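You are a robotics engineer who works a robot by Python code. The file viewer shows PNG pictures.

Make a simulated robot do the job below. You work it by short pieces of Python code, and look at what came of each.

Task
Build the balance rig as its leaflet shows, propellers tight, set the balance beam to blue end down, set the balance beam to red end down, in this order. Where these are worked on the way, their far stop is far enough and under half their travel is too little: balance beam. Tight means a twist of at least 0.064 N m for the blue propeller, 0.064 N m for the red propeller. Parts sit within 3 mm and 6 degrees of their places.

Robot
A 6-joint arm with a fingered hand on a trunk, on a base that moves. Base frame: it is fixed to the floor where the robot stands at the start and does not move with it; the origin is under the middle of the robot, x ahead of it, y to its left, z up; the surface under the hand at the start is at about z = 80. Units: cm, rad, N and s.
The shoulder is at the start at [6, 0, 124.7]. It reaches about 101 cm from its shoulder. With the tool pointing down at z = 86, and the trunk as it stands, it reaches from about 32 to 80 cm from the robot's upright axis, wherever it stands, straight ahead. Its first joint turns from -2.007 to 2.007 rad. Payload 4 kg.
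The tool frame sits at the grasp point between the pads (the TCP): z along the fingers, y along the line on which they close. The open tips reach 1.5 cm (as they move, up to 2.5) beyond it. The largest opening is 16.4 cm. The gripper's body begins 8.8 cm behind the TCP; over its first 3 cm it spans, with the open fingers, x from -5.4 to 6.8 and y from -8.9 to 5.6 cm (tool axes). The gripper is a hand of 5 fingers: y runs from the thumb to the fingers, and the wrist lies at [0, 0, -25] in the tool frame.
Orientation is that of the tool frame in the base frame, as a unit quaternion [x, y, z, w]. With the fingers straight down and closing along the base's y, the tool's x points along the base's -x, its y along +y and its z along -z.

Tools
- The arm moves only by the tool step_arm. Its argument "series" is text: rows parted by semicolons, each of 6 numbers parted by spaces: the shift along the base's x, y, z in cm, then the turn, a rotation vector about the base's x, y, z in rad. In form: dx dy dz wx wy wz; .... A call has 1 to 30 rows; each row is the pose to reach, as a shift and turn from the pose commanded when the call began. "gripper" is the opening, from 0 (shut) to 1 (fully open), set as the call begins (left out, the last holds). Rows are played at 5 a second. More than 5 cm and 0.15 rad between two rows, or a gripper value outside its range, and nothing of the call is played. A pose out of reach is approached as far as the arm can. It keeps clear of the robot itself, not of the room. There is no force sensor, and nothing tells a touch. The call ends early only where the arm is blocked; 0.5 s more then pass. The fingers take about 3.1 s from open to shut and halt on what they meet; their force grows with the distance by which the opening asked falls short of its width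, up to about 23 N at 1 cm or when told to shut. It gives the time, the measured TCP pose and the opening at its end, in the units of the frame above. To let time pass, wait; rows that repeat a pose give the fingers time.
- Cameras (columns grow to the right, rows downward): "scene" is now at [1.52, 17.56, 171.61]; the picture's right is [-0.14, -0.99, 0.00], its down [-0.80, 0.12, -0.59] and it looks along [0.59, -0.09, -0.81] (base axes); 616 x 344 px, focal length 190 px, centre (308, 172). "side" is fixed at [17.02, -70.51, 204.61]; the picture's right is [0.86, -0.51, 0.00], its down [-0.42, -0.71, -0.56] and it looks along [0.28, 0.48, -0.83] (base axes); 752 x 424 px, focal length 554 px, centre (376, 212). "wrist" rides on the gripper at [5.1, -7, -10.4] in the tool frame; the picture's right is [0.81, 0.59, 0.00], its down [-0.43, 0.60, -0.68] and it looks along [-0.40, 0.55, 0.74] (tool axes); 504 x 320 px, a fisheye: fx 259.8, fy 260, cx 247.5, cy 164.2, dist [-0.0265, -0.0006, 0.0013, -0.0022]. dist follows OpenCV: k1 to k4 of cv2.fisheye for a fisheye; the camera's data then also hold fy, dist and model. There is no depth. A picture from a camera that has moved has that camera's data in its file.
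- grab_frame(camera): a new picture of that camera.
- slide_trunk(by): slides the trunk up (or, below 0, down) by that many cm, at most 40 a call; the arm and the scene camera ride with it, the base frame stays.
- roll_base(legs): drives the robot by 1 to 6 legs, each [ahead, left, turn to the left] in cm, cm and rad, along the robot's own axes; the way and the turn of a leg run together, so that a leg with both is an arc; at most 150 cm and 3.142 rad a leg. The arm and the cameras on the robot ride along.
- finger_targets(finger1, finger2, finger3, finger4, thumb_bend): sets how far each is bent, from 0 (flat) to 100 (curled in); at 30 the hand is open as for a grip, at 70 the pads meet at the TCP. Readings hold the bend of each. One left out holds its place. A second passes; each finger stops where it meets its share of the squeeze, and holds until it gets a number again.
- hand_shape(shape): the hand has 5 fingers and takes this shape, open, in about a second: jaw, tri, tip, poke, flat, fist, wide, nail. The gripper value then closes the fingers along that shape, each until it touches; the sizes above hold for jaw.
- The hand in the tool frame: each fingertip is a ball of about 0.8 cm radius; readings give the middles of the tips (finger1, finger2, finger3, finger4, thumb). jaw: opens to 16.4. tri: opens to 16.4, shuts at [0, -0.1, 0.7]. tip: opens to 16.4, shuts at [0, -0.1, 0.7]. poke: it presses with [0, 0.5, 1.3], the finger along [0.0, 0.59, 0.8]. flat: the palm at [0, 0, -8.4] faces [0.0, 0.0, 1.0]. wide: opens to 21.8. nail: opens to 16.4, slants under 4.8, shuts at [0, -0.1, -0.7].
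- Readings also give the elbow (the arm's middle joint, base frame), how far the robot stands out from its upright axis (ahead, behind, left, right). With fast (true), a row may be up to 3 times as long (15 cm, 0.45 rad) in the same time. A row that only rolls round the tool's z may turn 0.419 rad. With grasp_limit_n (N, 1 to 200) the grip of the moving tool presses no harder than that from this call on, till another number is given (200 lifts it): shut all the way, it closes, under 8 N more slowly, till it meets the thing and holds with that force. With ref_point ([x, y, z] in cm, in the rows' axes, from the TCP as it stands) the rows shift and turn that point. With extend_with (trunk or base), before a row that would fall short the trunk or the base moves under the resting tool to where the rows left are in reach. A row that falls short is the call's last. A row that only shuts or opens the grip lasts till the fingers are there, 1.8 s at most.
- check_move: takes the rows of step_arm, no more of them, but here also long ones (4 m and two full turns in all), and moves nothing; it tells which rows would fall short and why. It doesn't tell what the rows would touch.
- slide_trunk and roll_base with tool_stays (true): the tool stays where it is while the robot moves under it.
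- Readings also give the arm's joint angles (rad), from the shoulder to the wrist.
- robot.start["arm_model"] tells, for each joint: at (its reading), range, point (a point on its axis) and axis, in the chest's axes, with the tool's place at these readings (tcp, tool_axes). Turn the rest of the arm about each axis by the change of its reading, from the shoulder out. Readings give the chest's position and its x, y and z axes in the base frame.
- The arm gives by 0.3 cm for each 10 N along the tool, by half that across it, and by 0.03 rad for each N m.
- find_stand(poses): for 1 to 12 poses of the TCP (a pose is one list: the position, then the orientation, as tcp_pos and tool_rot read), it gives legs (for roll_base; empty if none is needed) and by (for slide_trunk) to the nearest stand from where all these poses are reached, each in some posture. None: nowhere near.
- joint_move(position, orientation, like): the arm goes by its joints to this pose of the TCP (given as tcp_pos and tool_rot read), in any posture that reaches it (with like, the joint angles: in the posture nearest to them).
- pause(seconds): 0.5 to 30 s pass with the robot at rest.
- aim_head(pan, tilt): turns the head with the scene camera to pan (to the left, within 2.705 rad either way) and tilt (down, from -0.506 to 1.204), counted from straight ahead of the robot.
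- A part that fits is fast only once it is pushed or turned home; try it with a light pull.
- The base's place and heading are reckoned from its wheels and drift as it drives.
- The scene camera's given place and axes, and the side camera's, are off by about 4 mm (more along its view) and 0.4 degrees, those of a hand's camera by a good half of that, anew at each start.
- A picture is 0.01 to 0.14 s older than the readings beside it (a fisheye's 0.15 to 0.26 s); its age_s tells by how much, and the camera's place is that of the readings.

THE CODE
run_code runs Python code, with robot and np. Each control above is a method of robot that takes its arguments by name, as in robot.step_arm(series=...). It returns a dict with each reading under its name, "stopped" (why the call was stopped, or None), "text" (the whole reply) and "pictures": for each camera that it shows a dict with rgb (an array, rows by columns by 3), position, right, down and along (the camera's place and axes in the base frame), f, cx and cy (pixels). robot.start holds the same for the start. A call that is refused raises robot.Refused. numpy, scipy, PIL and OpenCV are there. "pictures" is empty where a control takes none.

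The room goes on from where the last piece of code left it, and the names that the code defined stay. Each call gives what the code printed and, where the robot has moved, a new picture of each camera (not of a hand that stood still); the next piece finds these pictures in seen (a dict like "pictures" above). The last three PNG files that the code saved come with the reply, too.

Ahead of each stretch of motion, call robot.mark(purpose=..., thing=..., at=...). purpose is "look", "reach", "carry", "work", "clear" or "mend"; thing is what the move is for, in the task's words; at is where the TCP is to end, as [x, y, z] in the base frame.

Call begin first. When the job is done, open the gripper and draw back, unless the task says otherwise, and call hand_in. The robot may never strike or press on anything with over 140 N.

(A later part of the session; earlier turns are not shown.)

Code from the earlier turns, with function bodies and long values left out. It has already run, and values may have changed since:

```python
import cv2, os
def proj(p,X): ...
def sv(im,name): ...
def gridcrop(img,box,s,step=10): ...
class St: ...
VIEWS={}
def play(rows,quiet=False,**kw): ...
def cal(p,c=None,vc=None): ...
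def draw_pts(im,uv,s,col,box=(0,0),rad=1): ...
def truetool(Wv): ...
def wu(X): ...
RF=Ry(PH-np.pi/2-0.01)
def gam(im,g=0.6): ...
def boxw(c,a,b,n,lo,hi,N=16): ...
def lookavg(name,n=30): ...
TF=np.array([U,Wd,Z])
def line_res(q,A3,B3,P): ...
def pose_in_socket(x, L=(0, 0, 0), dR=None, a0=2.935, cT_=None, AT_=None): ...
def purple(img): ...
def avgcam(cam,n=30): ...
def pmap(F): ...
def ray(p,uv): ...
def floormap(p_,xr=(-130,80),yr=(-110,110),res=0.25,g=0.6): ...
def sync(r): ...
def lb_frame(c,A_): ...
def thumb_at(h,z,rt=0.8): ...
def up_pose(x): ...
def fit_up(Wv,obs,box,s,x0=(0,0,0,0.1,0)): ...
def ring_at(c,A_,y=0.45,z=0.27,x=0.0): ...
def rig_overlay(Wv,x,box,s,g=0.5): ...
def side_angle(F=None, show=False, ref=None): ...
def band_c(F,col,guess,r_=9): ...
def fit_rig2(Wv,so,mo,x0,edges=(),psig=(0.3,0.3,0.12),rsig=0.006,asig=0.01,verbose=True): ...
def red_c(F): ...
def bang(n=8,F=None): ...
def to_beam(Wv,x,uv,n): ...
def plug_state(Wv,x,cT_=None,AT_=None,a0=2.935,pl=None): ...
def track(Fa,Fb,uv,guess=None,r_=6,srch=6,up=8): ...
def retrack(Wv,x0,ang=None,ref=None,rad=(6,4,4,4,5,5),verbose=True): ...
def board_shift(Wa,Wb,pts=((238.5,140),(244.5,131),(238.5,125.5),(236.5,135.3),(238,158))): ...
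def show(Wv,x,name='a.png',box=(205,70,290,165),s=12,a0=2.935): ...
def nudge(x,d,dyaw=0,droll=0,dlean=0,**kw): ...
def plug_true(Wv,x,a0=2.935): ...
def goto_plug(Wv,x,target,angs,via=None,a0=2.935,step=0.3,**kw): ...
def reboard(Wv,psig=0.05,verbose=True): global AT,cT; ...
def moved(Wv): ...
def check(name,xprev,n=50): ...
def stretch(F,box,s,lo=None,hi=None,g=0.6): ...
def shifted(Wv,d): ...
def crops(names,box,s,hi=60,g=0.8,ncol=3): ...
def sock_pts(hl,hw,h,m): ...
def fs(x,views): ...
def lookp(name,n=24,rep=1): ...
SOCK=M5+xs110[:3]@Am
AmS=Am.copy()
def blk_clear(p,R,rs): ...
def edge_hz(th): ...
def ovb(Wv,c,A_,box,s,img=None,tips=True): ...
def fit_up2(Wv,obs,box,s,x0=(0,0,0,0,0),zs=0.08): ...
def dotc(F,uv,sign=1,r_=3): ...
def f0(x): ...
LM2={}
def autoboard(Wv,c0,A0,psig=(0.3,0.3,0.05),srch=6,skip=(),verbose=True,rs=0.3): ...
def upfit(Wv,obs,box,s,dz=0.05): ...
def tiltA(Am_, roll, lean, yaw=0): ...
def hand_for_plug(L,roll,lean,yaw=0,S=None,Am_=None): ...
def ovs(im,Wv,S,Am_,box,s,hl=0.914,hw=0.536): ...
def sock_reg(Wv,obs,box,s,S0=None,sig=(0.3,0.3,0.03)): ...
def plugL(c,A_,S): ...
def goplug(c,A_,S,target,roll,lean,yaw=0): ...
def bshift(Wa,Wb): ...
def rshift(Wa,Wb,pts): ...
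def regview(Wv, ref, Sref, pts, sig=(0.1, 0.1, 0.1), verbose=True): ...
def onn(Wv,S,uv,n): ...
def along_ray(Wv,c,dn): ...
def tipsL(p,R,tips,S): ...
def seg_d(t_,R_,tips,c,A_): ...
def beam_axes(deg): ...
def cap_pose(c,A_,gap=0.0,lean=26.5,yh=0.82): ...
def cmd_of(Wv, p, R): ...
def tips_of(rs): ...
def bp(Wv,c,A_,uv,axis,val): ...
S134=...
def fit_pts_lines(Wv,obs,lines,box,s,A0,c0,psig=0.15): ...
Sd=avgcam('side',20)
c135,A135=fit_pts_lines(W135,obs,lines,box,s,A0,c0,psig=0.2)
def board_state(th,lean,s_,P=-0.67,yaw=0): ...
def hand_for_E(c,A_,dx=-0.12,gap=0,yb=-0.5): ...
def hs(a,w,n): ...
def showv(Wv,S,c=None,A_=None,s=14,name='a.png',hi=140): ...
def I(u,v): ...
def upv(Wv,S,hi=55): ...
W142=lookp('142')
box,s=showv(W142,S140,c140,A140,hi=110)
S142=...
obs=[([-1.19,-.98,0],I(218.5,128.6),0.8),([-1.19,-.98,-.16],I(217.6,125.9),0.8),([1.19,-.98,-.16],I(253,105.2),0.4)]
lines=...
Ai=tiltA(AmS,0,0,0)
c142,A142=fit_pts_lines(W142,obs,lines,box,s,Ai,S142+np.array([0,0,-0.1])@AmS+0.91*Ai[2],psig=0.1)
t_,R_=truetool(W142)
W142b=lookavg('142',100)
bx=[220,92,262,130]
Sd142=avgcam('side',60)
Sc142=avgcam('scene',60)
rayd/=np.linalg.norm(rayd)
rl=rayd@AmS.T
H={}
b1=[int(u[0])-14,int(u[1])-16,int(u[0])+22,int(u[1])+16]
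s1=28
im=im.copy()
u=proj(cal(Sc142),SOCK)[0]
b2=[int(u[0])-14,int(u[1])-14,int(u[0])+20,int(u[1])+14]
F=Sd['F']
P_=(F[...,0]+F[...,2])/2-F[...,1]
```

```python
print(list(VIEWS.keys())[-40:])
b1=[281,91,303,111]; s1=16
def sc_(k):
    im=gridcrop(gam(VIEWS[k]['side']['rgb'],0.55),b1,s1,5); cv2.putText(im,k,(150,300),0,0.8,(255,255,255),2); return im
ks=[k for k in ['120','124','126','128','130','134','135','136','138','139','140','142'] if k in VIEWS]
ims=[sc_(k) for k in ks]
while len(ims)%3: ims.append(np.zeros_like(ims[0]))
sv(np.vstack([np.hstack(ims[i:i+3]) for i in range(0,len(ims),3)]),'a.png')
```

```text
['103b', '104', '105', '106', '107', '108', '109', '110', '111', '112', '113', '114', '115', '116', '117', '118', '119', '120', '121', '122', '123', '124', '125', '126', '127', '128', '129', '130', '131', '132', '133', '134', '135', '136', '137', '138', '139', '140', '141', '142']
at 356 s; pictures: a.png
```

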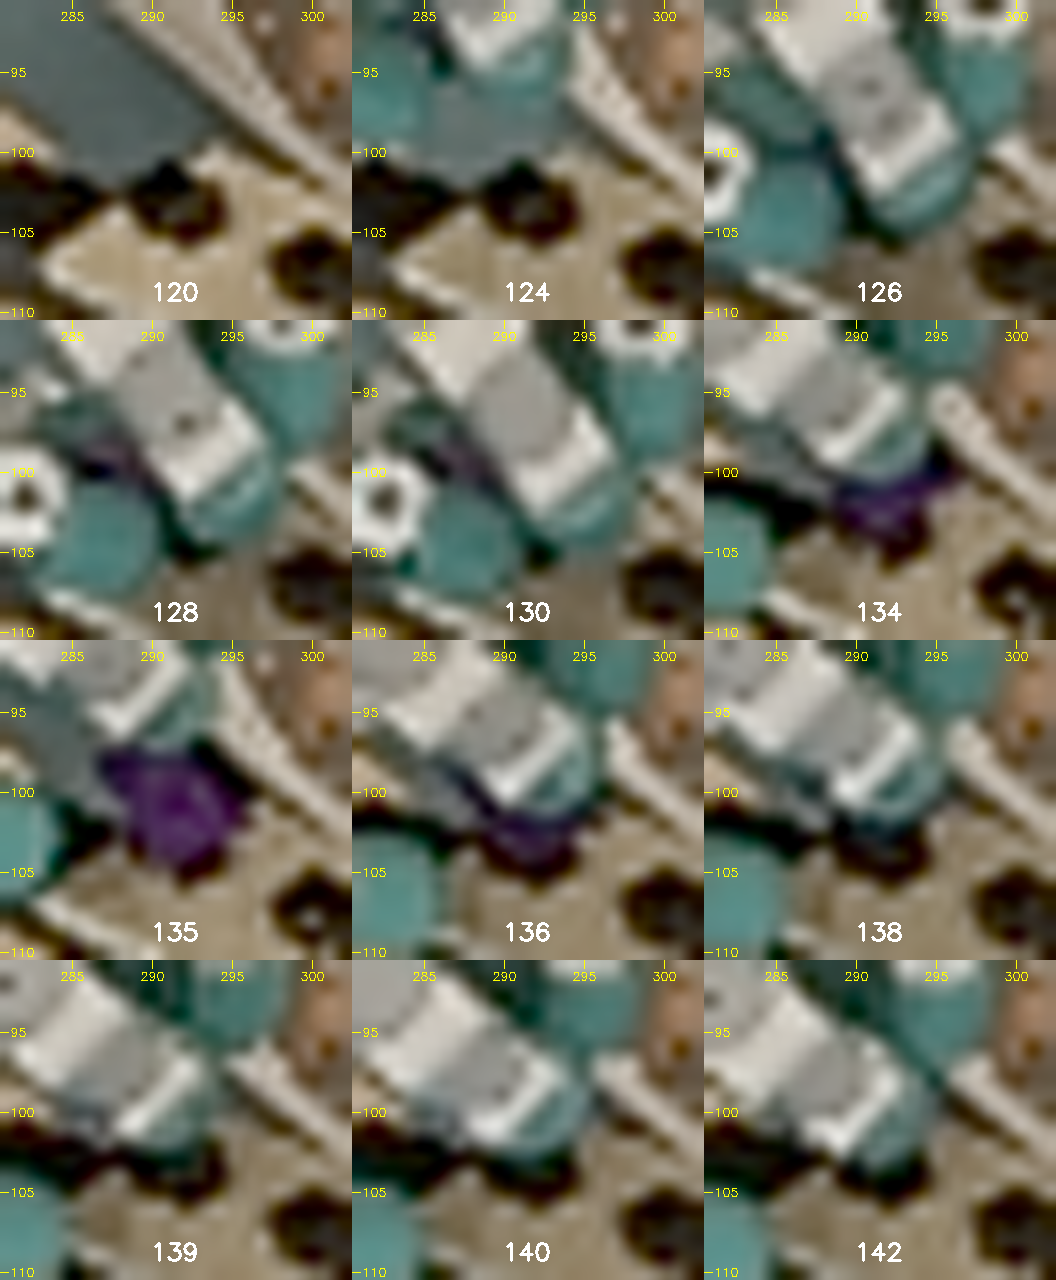

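```python
for k in ['120','124','138','139','140','141','142']:
    F=VIEWS[k]['side']['rgb'].astype(float)
    print(k)
    for v in range(97,104): print('  ',v,F[v,292:300].mean(1).round(0).astype(int), ((F[v,292:300,0]+F[v,292:300,2])/2-F[v,292:300,1]).round(0).astype(int))
# side-camera offset from the socket in the empty view, and the free board of view 135
b1=[283,93,301,109]; s1=40
ims=[]
for k,Fv in [('120',VIEWS['120']['side']['rgb']),('135',np.clip(Sd['F'],0,255).astype(np.uint8))]:
    im=gridcrop(gam(Fv,0.55),b1,s1,5); off=np.array([-1.25,-0.8])
    draw_pts(im,proj(cal(Sd142),boxw(SOCK,*AmS,[-.914,-.536,-.83],[.914,.536,0]))+off,s1,(0,255,0),b1,1)
    if k=='135':
        cc=c135-S134+SOCK
        draw_pts(im,proj(cal(Sd142),boxw(cc,*A135,[-1.19,-.98,-.16],[1.19,.98,0]))+off,s1,(255,255,0),b1,1)
        draw_pts(im,proj(cal(Sd142),boxw(cc,*A135,[-.92,.68,0],[.92,.95,.67]))+off,s1,(0,255,255),b1,1)
    ims.append(im)
sv(np.hstack(ims),'a.png')
```

```text
120
   97 [ 32  18  21  80 109 111 111  36] [-6 -5 -4 -3 -2 -2  0  1]
   98 [ 33  29  16  18  68 116 116  46] [-6 -5 -4 -3 -3 -2 -2  0]
   99 [ 35  25  27  17  13  55 115 113] [-6 -4 -4 -3 -2 -2 -2 -2]
   100 [ 33  34  99  46  20   9  40 105] [-4 -4 -4 -4 -3 -1 -3 -2]
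   101 [ 24 124 128 115  98  46  15  24] [-4 -4 -3 -4 -4 -4 -2 -4]
   102 [  0  16  35 101  97 106 115  87] [ 0 -2 -2 -4 -4 -5 -5 -4]
   103 [  8  11   7  73  91  90 104 107] [-1  0  4 -4 -6 -6 -6 -5]
124
   97 [ 57  45  33  95 138 139 135  47] [-14 -12  -6  -4  -3  -3  -1   1]
   98 [ 49  41  29  31  87 143 143  61] [-11  -9  -6  -4  -2  -2  -2  -1]
   99 [ 53  44  40  34  23  74 143 143] [-7 -8 -6 -5 -4 -3 -1 -2]
   100 [ 58  47  78  52  35  20  59 134] [-6 -7 -6 -6 -4 -3 -2 -2]
   101 [ 21  94 101  90  80  39  13  32] [-4 -5 -6 -6 -6 -5 -2 -4]
   102 [ 0 11 26 87 83 86 93 68] [ 0 -2 -3 -4 -6 -6 -6 -4]
   103 [10  4  5 64 81 79 85 88] [ 0  2  4 -4 -6 -7 -6 -6]
138
   97 [146 160  91  51 102 128 127  39] [ -4  -6 -11 -12  -9  -5  -2   0]
   98 [160  85  64  50  82 131 132  53] [ -6 -10 -13 -14  -9  -5  -3  -1]
   99 [ 91  36  64  60  23  70 131 127] [-10 -13 -16 -14  -8  -4  -3  -2]
   100 [ 26  42  58  38   9  15  55 122] [-12 -16 -14  -8  -4  -2  -2  -2]
   101 [65 63 32 19 43 28 12 32] [-12 -12  -8  -2   0   0  -2  -2]
   102 [20  9 10 80 65 69 75 49] [-5 -5 -2 -2 -2 -2 -3 -3]
   103 [ 3  0  5 64 57 66 69 77] [ 0  0  1 -2 -2 -4 -4 -4]
139
   97 [168  89  39  89 138 122 122  40] [ -6 -10 -11  -8  -4  -2  -1   2]
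   98 [152  90  40  19  86 124 127  52] [ -7 -10 -10  -6  -2  -2  -1   0]
   99 [ 78  49  41  21  16  66 127 123] [-10 -12 -10  -6  -2  -2  -2  -2]
   100 [ 50  31  39  31  24  13  51 118] [-13 -12  -8  -4  -3  -2  -3  -2]
   101 [60 35 63 66 55 29 10 27] [-13 -11  -6  -4  -3  -4  -1  -2]
   102 [25  9 11 59 58 67 76 53] [-8 -6 -4 -3 -3 -4 -4 -4]
   103 [ 2  7  2 49 58 68 69 77] [-4 -2  2 -3 -4 -4 -4 -5]
140
   97 [157 112  57  33 105 117 121  40] [ -7 -11 -14 -13 -10  -6  -2   1]
   98 [162 147  83  43  87 131 126  50] [ -6 -10 -12 -11  -6  -4  -1  -1]
   99 [154  67  68  63  17  64 125 123] [ -6 -11 -14 -11  -4  -1  -2  -2]
   100 [ 68  49  69  47  19  20  52 118] [-12 -15 -14  -8  -4  -1  -2  -1]
   101 [44 62 64 46 49 14  6 27] [-14 -16 -12  -6  -2  -2   3  -2]
   102 [59 44 22 59 55 65 69 52] [-14 -12  -8  -5  -4  -3  -3  -4]
   103 [13  1  2 54 54 62 68 76] [-8 -4 -2 -3 -4 -4 -4 -4]
141
   97 [146  65  36  30  81 116 120  38] [ -6 -11 -14 -14 -10  -6  -2   0]
   98 [175 136  69  24  74 129 125  50] [ -5 -10 -14 -11  -6  -4  -2   0]
   99 [150  68  73  34  11  61 125 120] [ -8 -12 -14  -8  -4  -2  -2  -1]
   100 [ 65  55  52  35  18  11  50 115] [-10 -14 -12  -6  -2  -2  -2  -2]
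   101 [41 54 47 53 54 23  9 27] [-14 -14 -10  -4  -2  -2   0  -2]
   102 [58 53 33 65 58 65 74 39] [-13 -12  -8  -4  -4  -4  -4  -3]
   103 [30  3  3 57 56 62 71 78] [-8 -5 -2 -3 -3 -4 -5 -4]
142
   97 [ 94  43  28  45  66 100 122  38] [ -9 -13 -17 -16 -12  -7  -2   0]
   98 [175  87  51  12  75 133 125  51] [ -6 -12 -14 -10  -7  -4  -2   0]
   99 [153  75  55  26  11  59 126 120] [ -8 -12 -11  -6  -4  -2  -2  -2]
   100 [ 66  64  48  30   9   6  48 114] [-11 -14 -10  -5  -2   0  -2  -2]
   101 [48 48 45 49 51 24  8 28] [-14 -14 -10  -4  -2  -2   0  -2]
   102 [62 48 30 65 57 59 75 40] [-14 -12  -8  -4  -2  -3  -3  -4]
   103 [33 11  3 58 57 62 71 77] [-10  -6  -2  -4  -4  -4  -4  -4]
at 356 s; pictures: a.png
```

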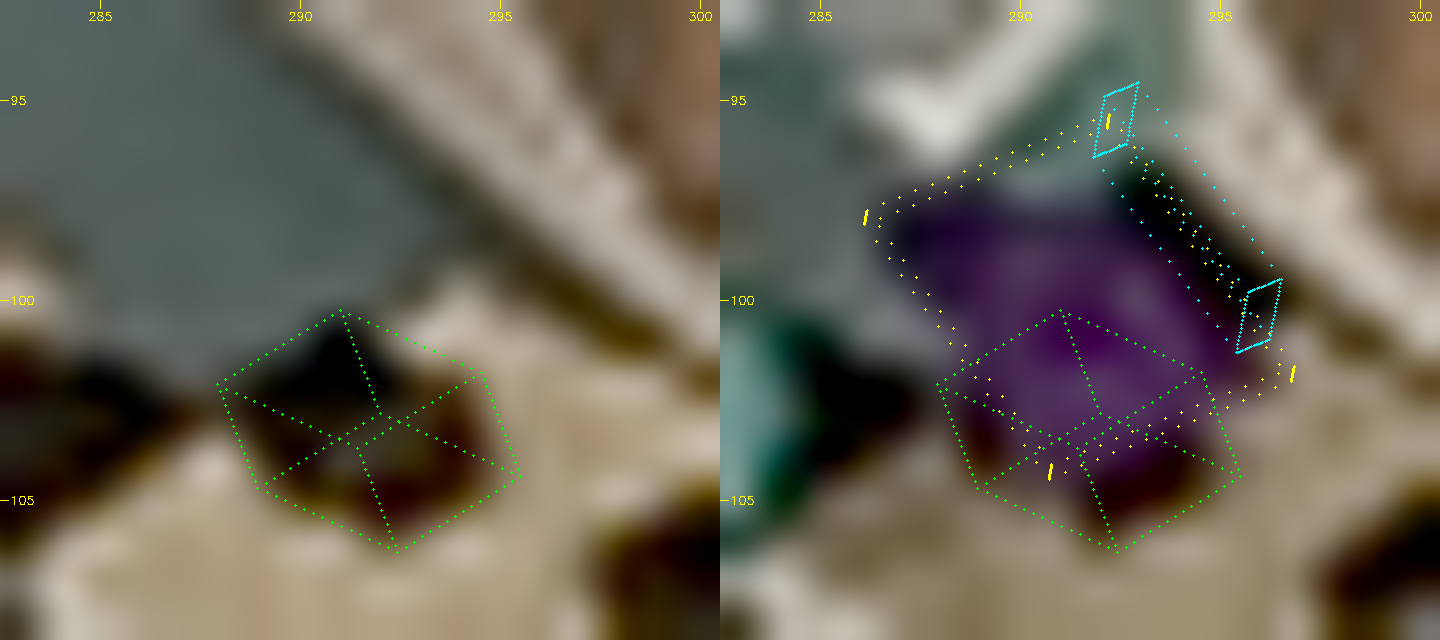

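```python
r=play([hs(-0.04,-0.59,-2.15),hs(-0.04,-0.58,-2.26)])
W143=lookp('143')
box,s=showv(W143,S142,c142,A142,hi=110)
sv(upv(W143,S142,90),'c.png')
```

```text
t 356.5 tcp [52.97, 37.22, 96.46] rot [0.569, 0.774, 0.057, 0.272] open 2.06 stopped None
  err [-0.34   0.203  0.633] rot err(mrad) [ 0.301 -3.736  6.123] joints [-0.89, 0.764, 0.0, 1.728, -0.911, 0.71, 1.309]
  bend [70.0, 67.0, 67.0, 69.0, 56.0] tips [[0.9, -0.26, 0.61], [0.96, 1.23, 0.73], [-0.83, 1.2, 0.71], [-0.93, -0.14, 0.55], [-0.03, -3.59, 0.67]]
camtool err [-0.399  0.117  0.504] [ 1.023 -3.895  8.222]
t 357.0 err [-0.34  0.19  0.61] in beam [ 0.02 -0.29  0.66] bend [70.0, 67.0, 67.0, 69.0, 56.0] open 2.06
box [210, 91, 274, 155] s 14
at 357 s; pictures: scene, wrist, side, a.png, b.png, c.png
```

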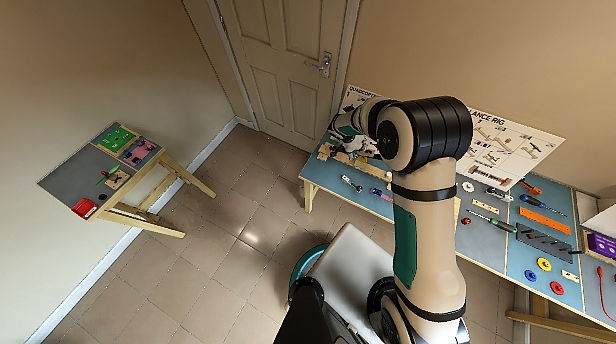

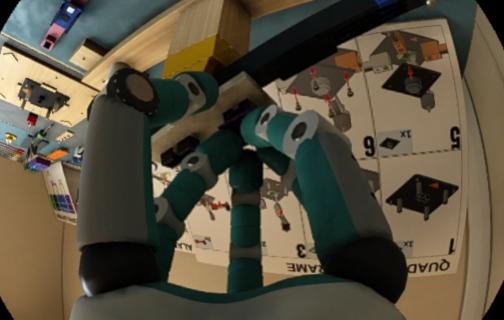

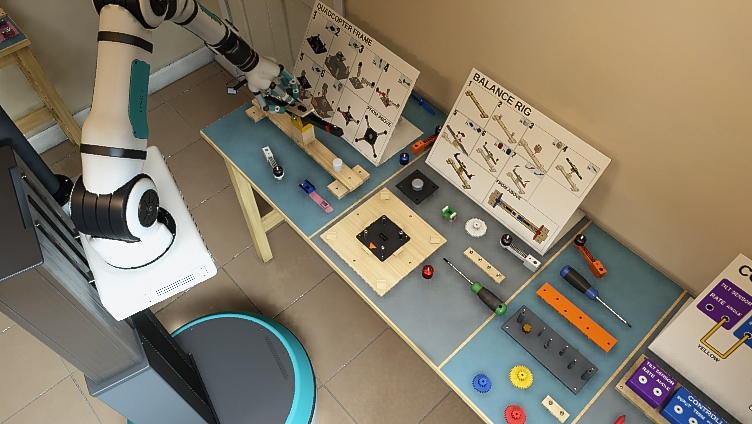

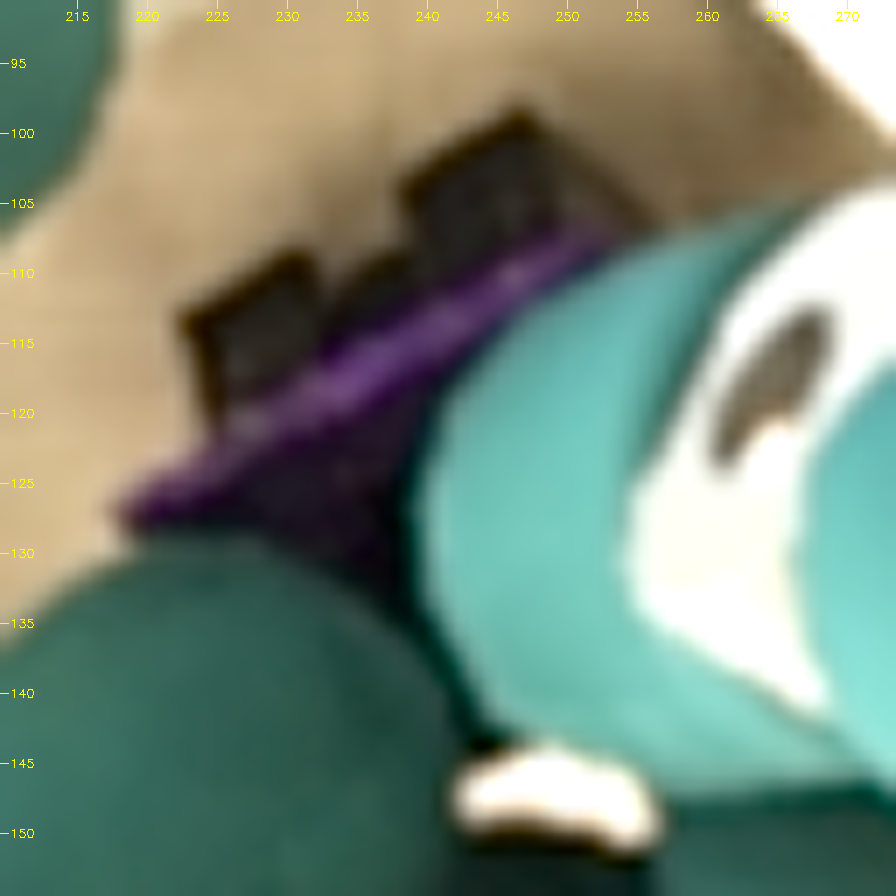

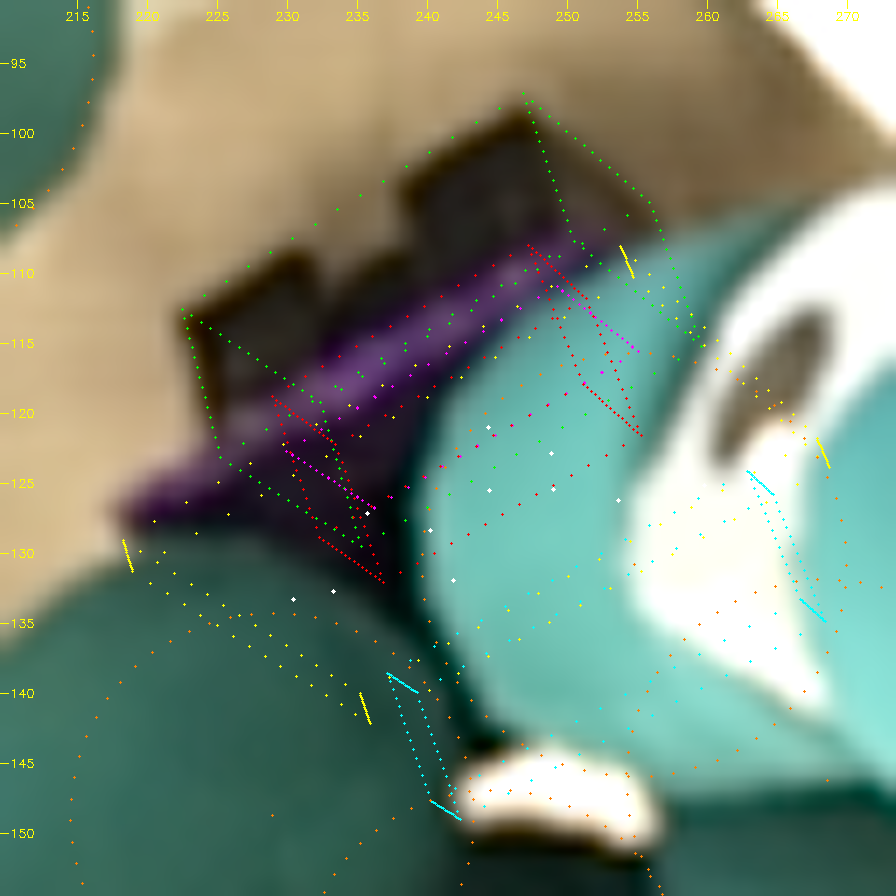

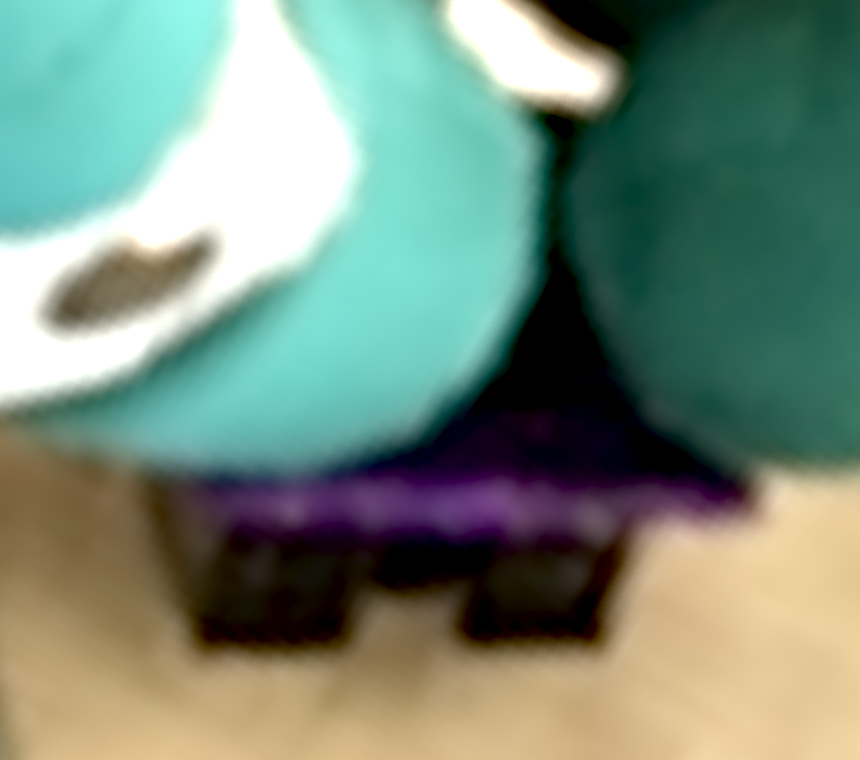

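```python
r=play([hs(-0.04,-0.58,-2.40),hs(-0.04,-0.58,-2.54),hs(-0.04,-0.58,-2.66)])
W144=lookp('144')
box,s=showv(W144,S142,c142,A142,hi=110)
sv(upv(W144,S142,90),'c.png')
```

```text
t 357.7 tcp [53.08, 37.08, 96.19] rot [0.569, 0.774, 0.058, 0.273] open 2.06 stopped None
  err [-0.259  0.202  0.737] rot err(mrad) [ 0.703 -6.423  6.552] joints [-0.888, 0.768, 0.0, 1.73, -0.916, 0.705, 1.314]
  bend [69.0, 67.0, 67.0, 70.0, 56.0] tips [[0.9, -0.26, 0.61], [0.89, 1.1, 0.7], [-0.83, 1.2, 0.71], [-0.93, -0.26, 0.53], [-0.03, -3.59, 0.67]]
camtool err [-0.377  0.271  0.663] [ 2.956 -3.414  8.806]
t 358.2 err [-0.27  0.2   0.74] in beam [-0.02 -0.22  0.78] bend [69.0, 67.0, 67.0, 70.0, 56.0] open 2.06
box [212, 96, 276, 160] s 14
at 358 s; pictures: scene, wrist, side, a.png, b.png, c.png
```

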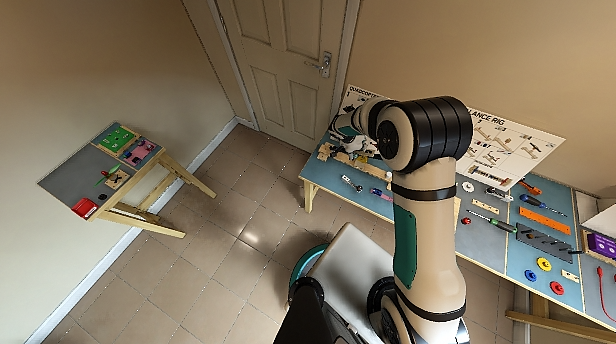

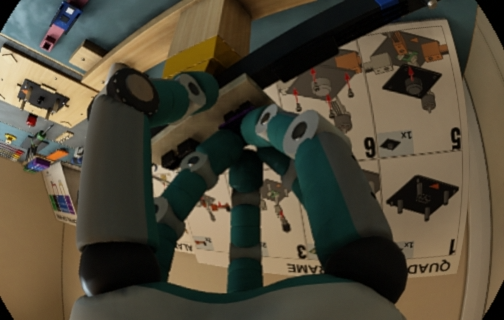

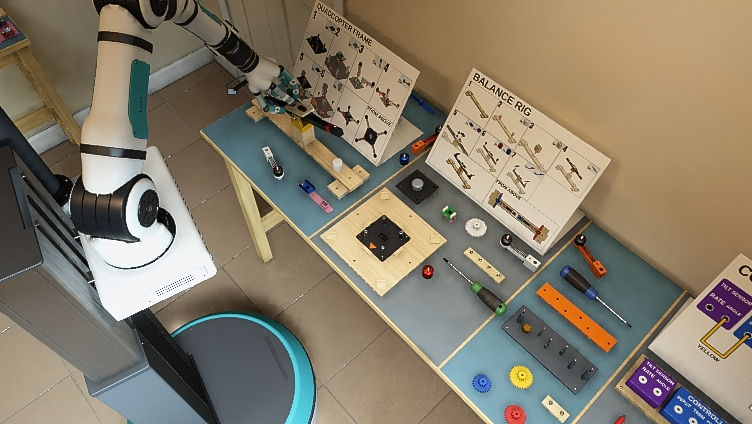

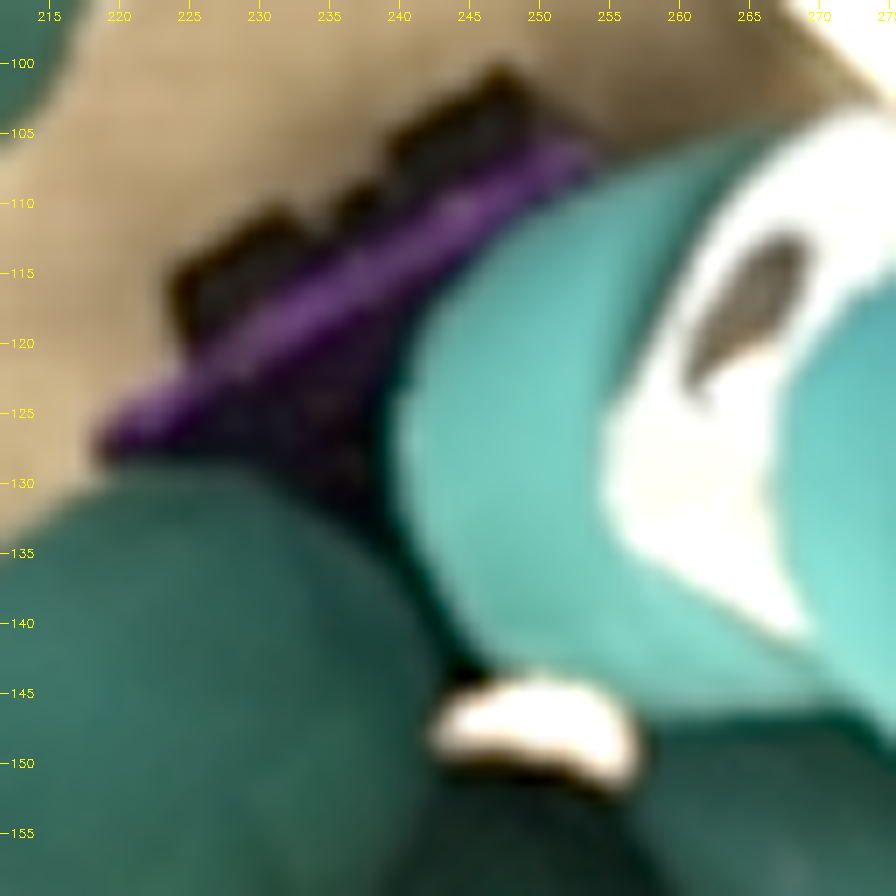

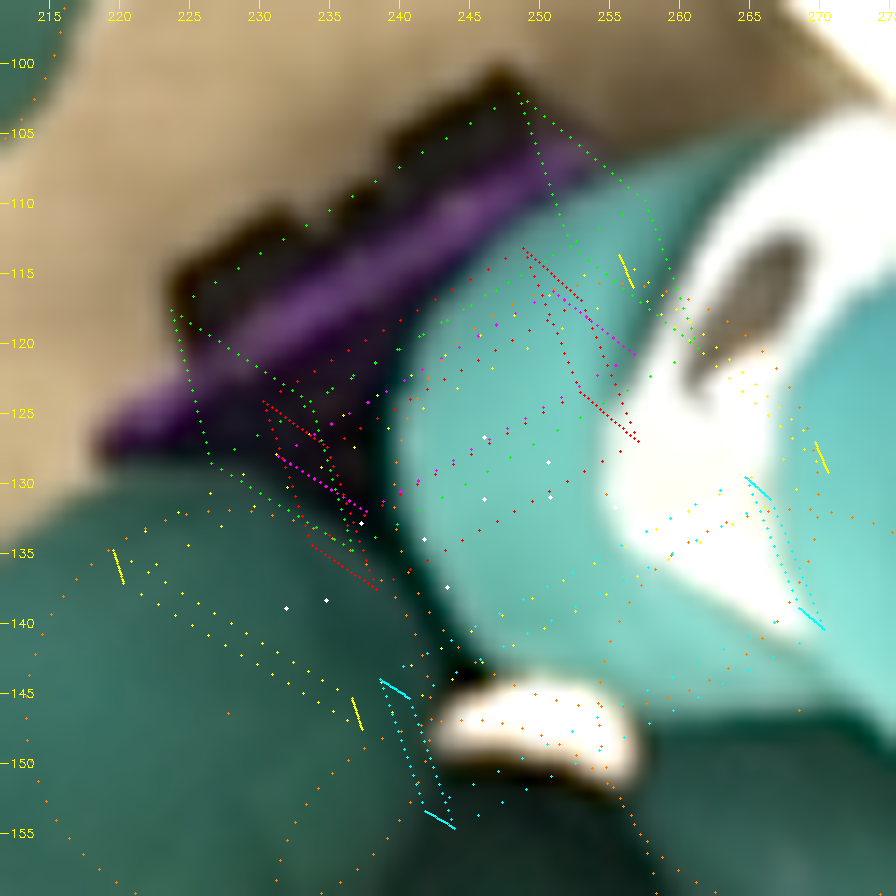

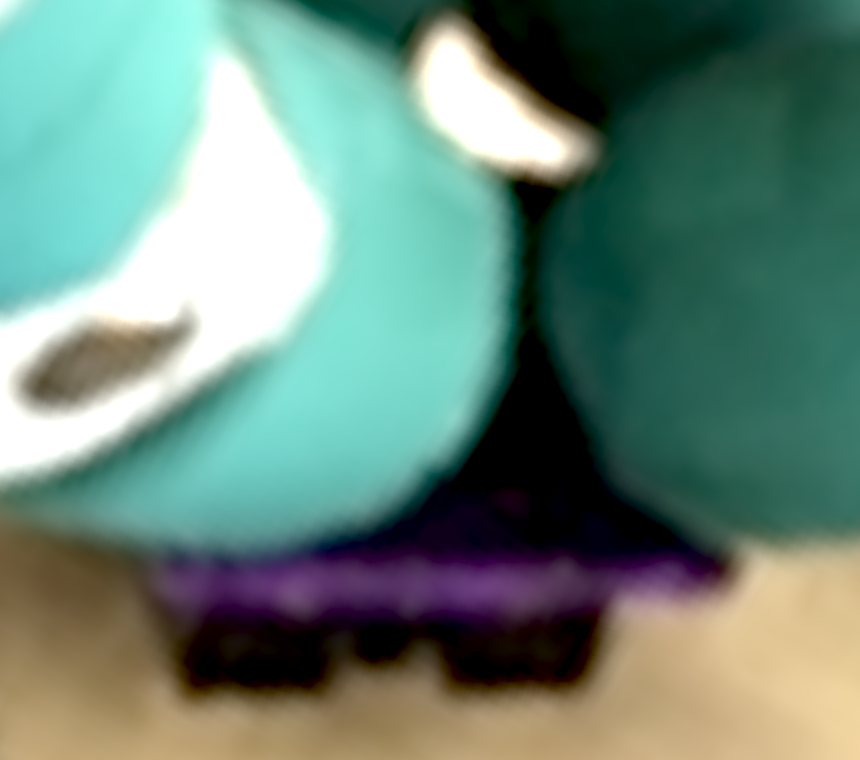

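```python
r=play([hs(-0.04,-0.57,-2.78),hs(-0.04,-0.56,-2.88)])
W145=lookp('145')
TP={'FLb':(247.3,101),'FRb':(224,115.5),'pcbR':(219.5,127),'deck':(270,102)}
bshift(W144,W145)
sv(np.hstack([upv(W144,S142,90)[380:,60:800],upv(W145,S142,90)[380:,60:800]]),'c.png')
```

```text
t 359.1 tcp [53.04, 37.21, 95.98] rot [0.569, 0.773, 0.059, 0.273] open 2.15 stopped None
  err [-0.335  0.404  0.732] rot err(mrad) [ 2.36  -8.112  5.956] joints [-0.888, 0.77, 0.0, 1.73, -0.92, 0.703, 1.319]
  bend [70.0, 67.0, 67.0, 70.0, 56.0] tips [[0.9, -0.16, 0.64], [0.82, 1.21, 0.68], [-0.83, 1.2, 0.71], [-1.03, -0.2, 0.58], [-0.03, -3.59, 0.67]]
camtool err [-0.411  0.321  0.886] [ 3.116 -5.82   6.904]
t 359.6 err [-0.33  0.38  0.75] in beam [ 0.15 -0.25  0.86] bend [70.0, 67.0, 67.0, 70.0, 56.0] open 2.12
{'FLb': ([0.38, 1.5], 0.99), 'FRb': ([0.38, 1.25], 0.99), 'pcbR': ([0.88, 1.12], 0.99), 'deck': ([0.38, 1.5], 0.98)}
at 360 s; pictures: scene, wrist, side, c.png
```

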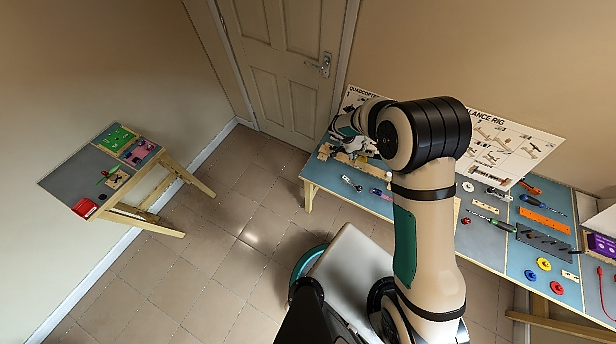

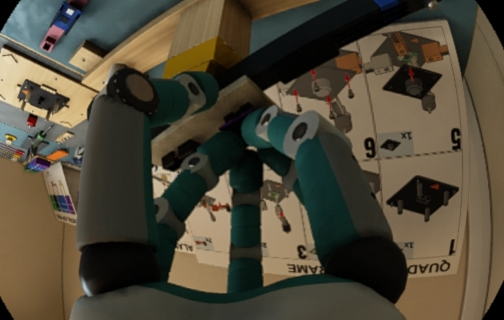

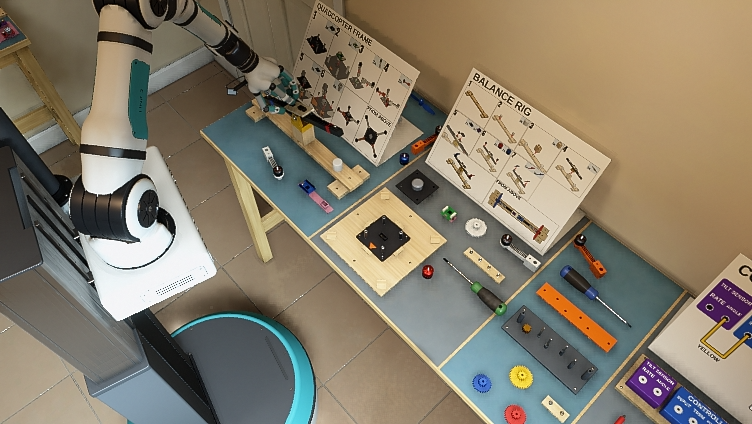

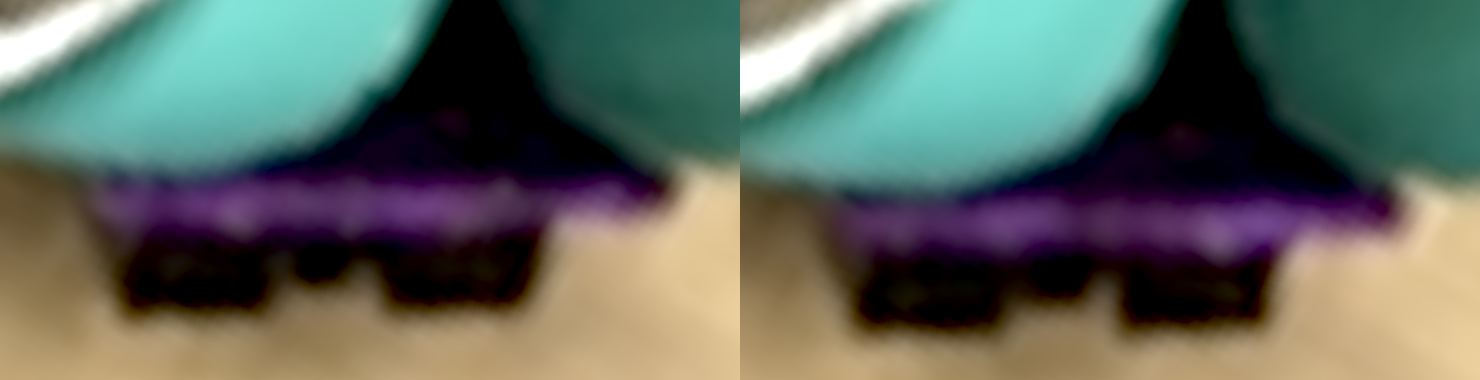

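```python
print('RF',RF.as_matrix().round(3),'TF',TF)
tgt=hs(-2.6,-0.4,1.2)
robot.mark(purpose='clear',thing='purple board',at=[float(x) for x in tgt[0].round(1)])
r=play([hs(-0.04,-0.56,-2.4),hs(-0.04,-0.55,-1.6),hs(-0.2,-0.5,-0.5),hs(-1.2,-0.45,0.6),hs(-2.2,-0.4,1.1),tgt])
W146=lookp('146')
u=proj(cal(W146),S134+np.array([-2.5,0,0])@AmS)[0]; box=[int(u[0])-70,int(u[1])-55,int(u[0])+70,int(u[1])+55]; s=8
sv(gridcrop(gam(W146['rgb'],0.55),box,s,10),'a.png'); print(box)
```

```text
RF [[-0.2   0.98  0.  ]
 [ 0.98  0.2   0.  ]
 [ 0.    0.   -1.  ]] TF [[-0.209  0.978  0.   ]
 [ 0.978  0.209  0.   ]
 [ 0.     0.     1.   ]]
t 361.2 tcp [53.32, 35.99, 100.05] rot [0.568, 0.775, 0.055, 0.27] open 1.89 stopped None
  err [-0.414  0.07   0.079] rot err(mrad) [-1.157  2.073  7.951] joints [-0.869, 0.675, 0.0, 1.765, -0.862, 0.735, 1.229]
  bend [69.0, 67.0, 67.0, 69.0, 56.0] tips [[0.95, -0.4, 0.69], [1.03, 0.95, 0.65], [-0.76, 1.2, 0.66], [-1.08, -0.32, 0.64], [-0.03, -3.59, 0.67]]
camtool err [-0.483  0.022  0.255] [0.25  1.789 6.698]
t 361.7 err [-0.41  0.07  0.07] in beam [ 0.12 -0.39  0.12] bend [69.0, 67.0, 67.0, 69.0, 56.0] open 1.89
[159, 30, 299, 140]
at 362 s; pictures: scene, wrist, side, a.png
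```

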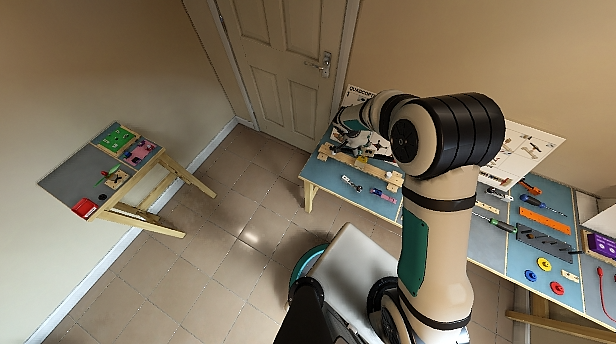

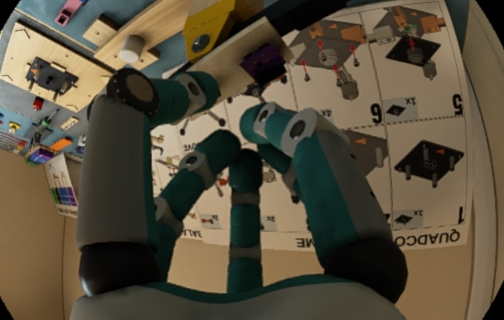

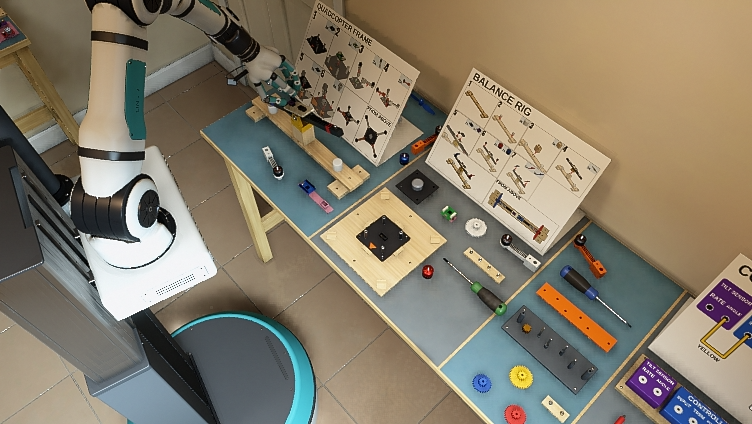

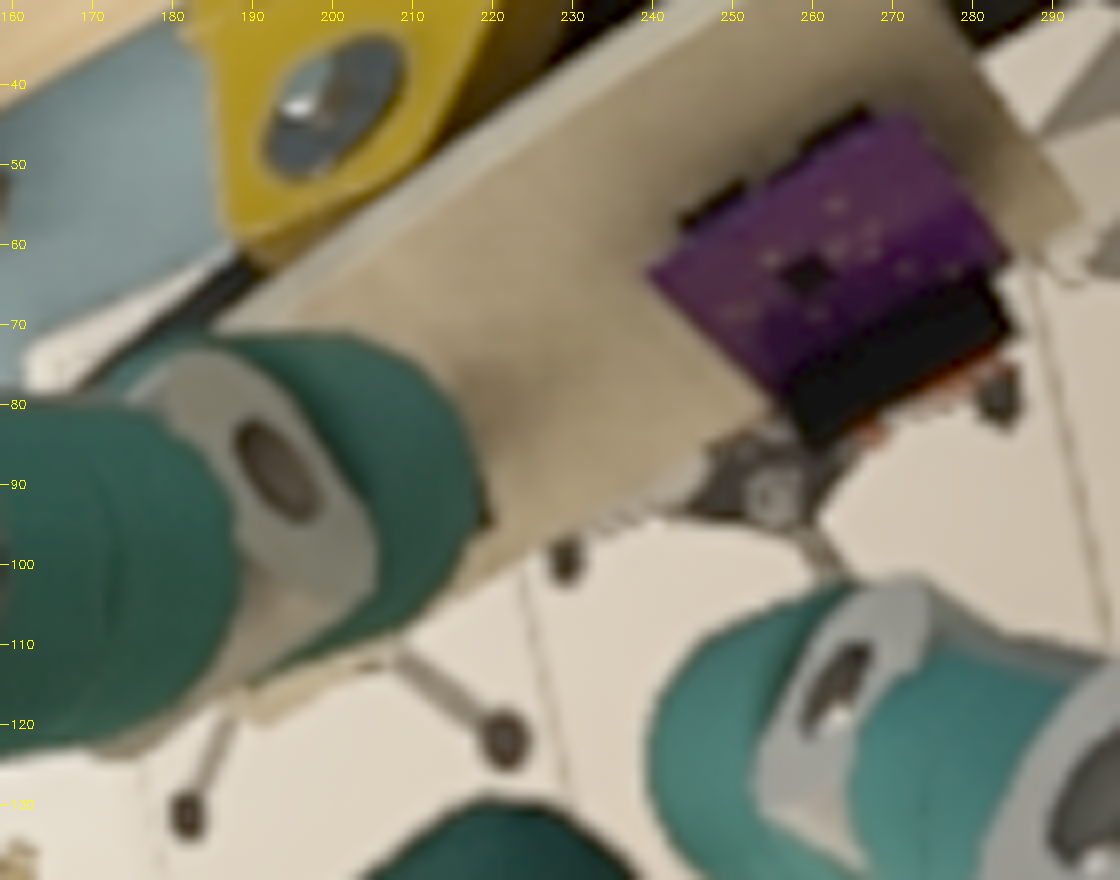

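```python
box=[232,35,292,92]; s=16
sv(stretch(W146['F'],box,s,lo=0,hi=120,g=0.6),'a.png')
Sg=S134+np.array([0.12,0,0])@AmS
c0=Sg+0.16*AmS[2]
im=ovs(ovb(W146,c0,AmS,box,s,tips=False),W146,Sg,AmS,box,s); draw_pts(im,proj(cal(W146),c0+np.array(list(LM2.values()))@AmS),s,(255,255,255),box,2); sv(im,'b.png')
```

```text
at 362 s; pictures: a.png, b.png
```

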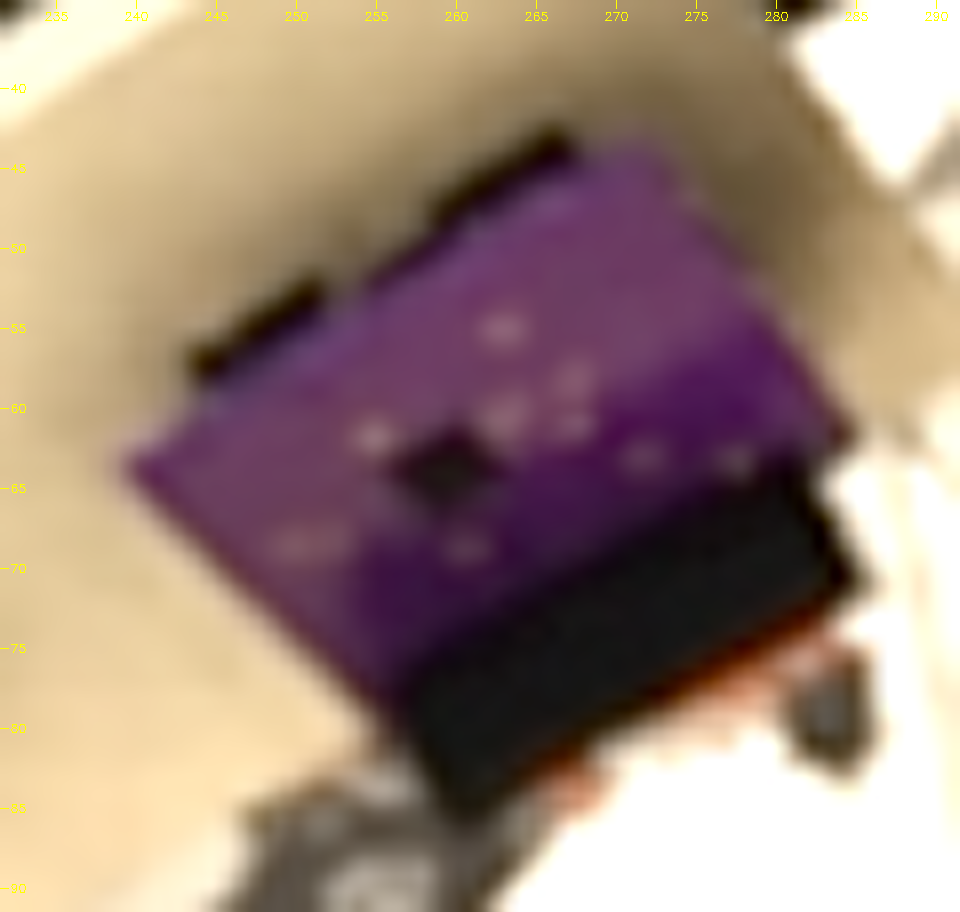

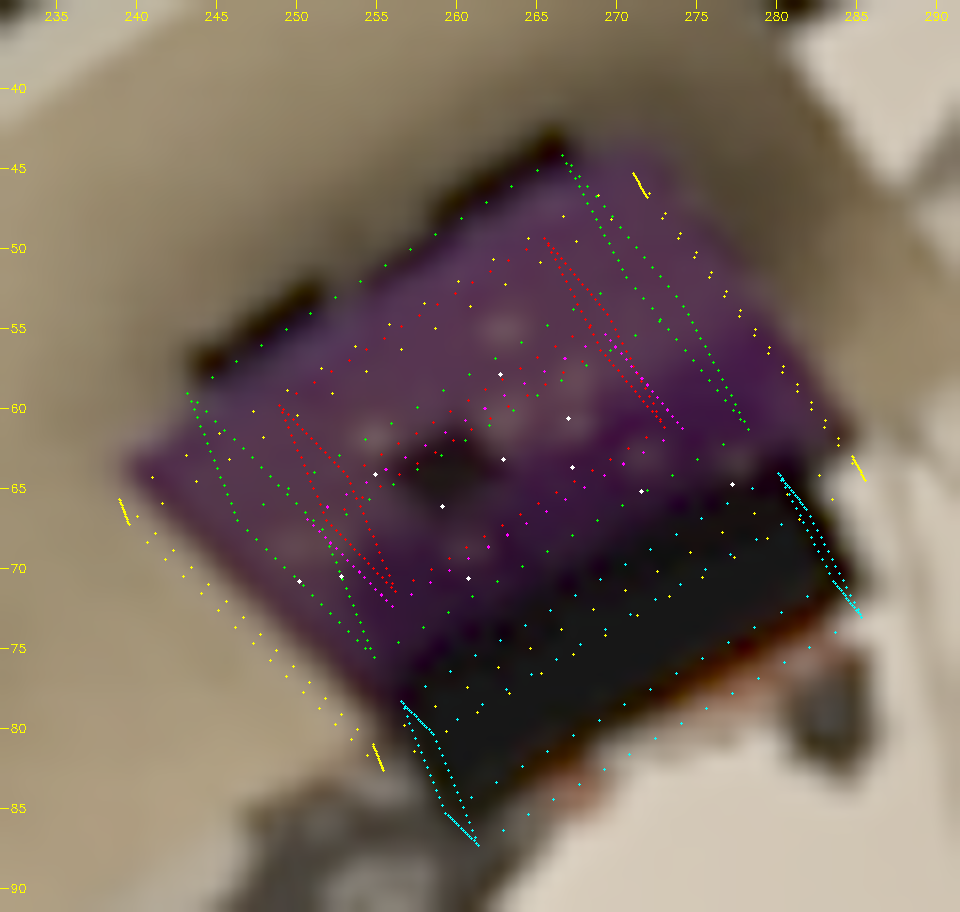

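```python
PIV=SOCK-np.array([2.935,0,2.88])@AmS; print(wu(PIV), AmS@TF.T)
q=cal(W146); off=np.array([0.0,-2.2])
im=cv2.resize(gam(W146['rgb'],0.5),None,fx=3,fy=3,interpolation=cv2.INTER_CUBIC)
PV=PIV+(Sg-SOCK)
for lo,hi,col in [([-18,-.8,-.8],[18,.8,.8],(255,0,0)),([-4.7,-2.05,1.75],[4.7,2.05,2.05],(0,255,255))]:
    draw_pts(im,proj(q,boxw(PV,*AmS,lo,hi))+off,3,col,[0,0,504,320],1)
draw_pts(im,proj(q,np.array([PV+y*AmS[1] for y in np.arange(-2.5,0.1,0.25)]))+off,3,(255,0,255),[0,0,504,320],2)
sv(im[:520,300:1400],'a.png')
Sd=avgcam('side',20); b1=[245,80,375,200]; s1=8
im=gridcrop(gam(np.clip(Sd['F'],0,255),0.6),b1,s1,10)
sv(im.copy(),'b.png')
draw_pts(im,proj(cal(Sd),boxw(PIV,*AmS,[-18,-.8,-.8],[18,.8,.8]))+np.array([-1.25,-.8]),s1,(255,0,0),b1,1); sv(im,'c.png')
```

```text
[60.499 20.767 92.512] [[ 0.935  0.001 -0.356]
 [-0.001  1.    -0.002]
 [ 0.356  0.002  0.935]]
at 362 s; pictures: a.png, b.png, c.png
```

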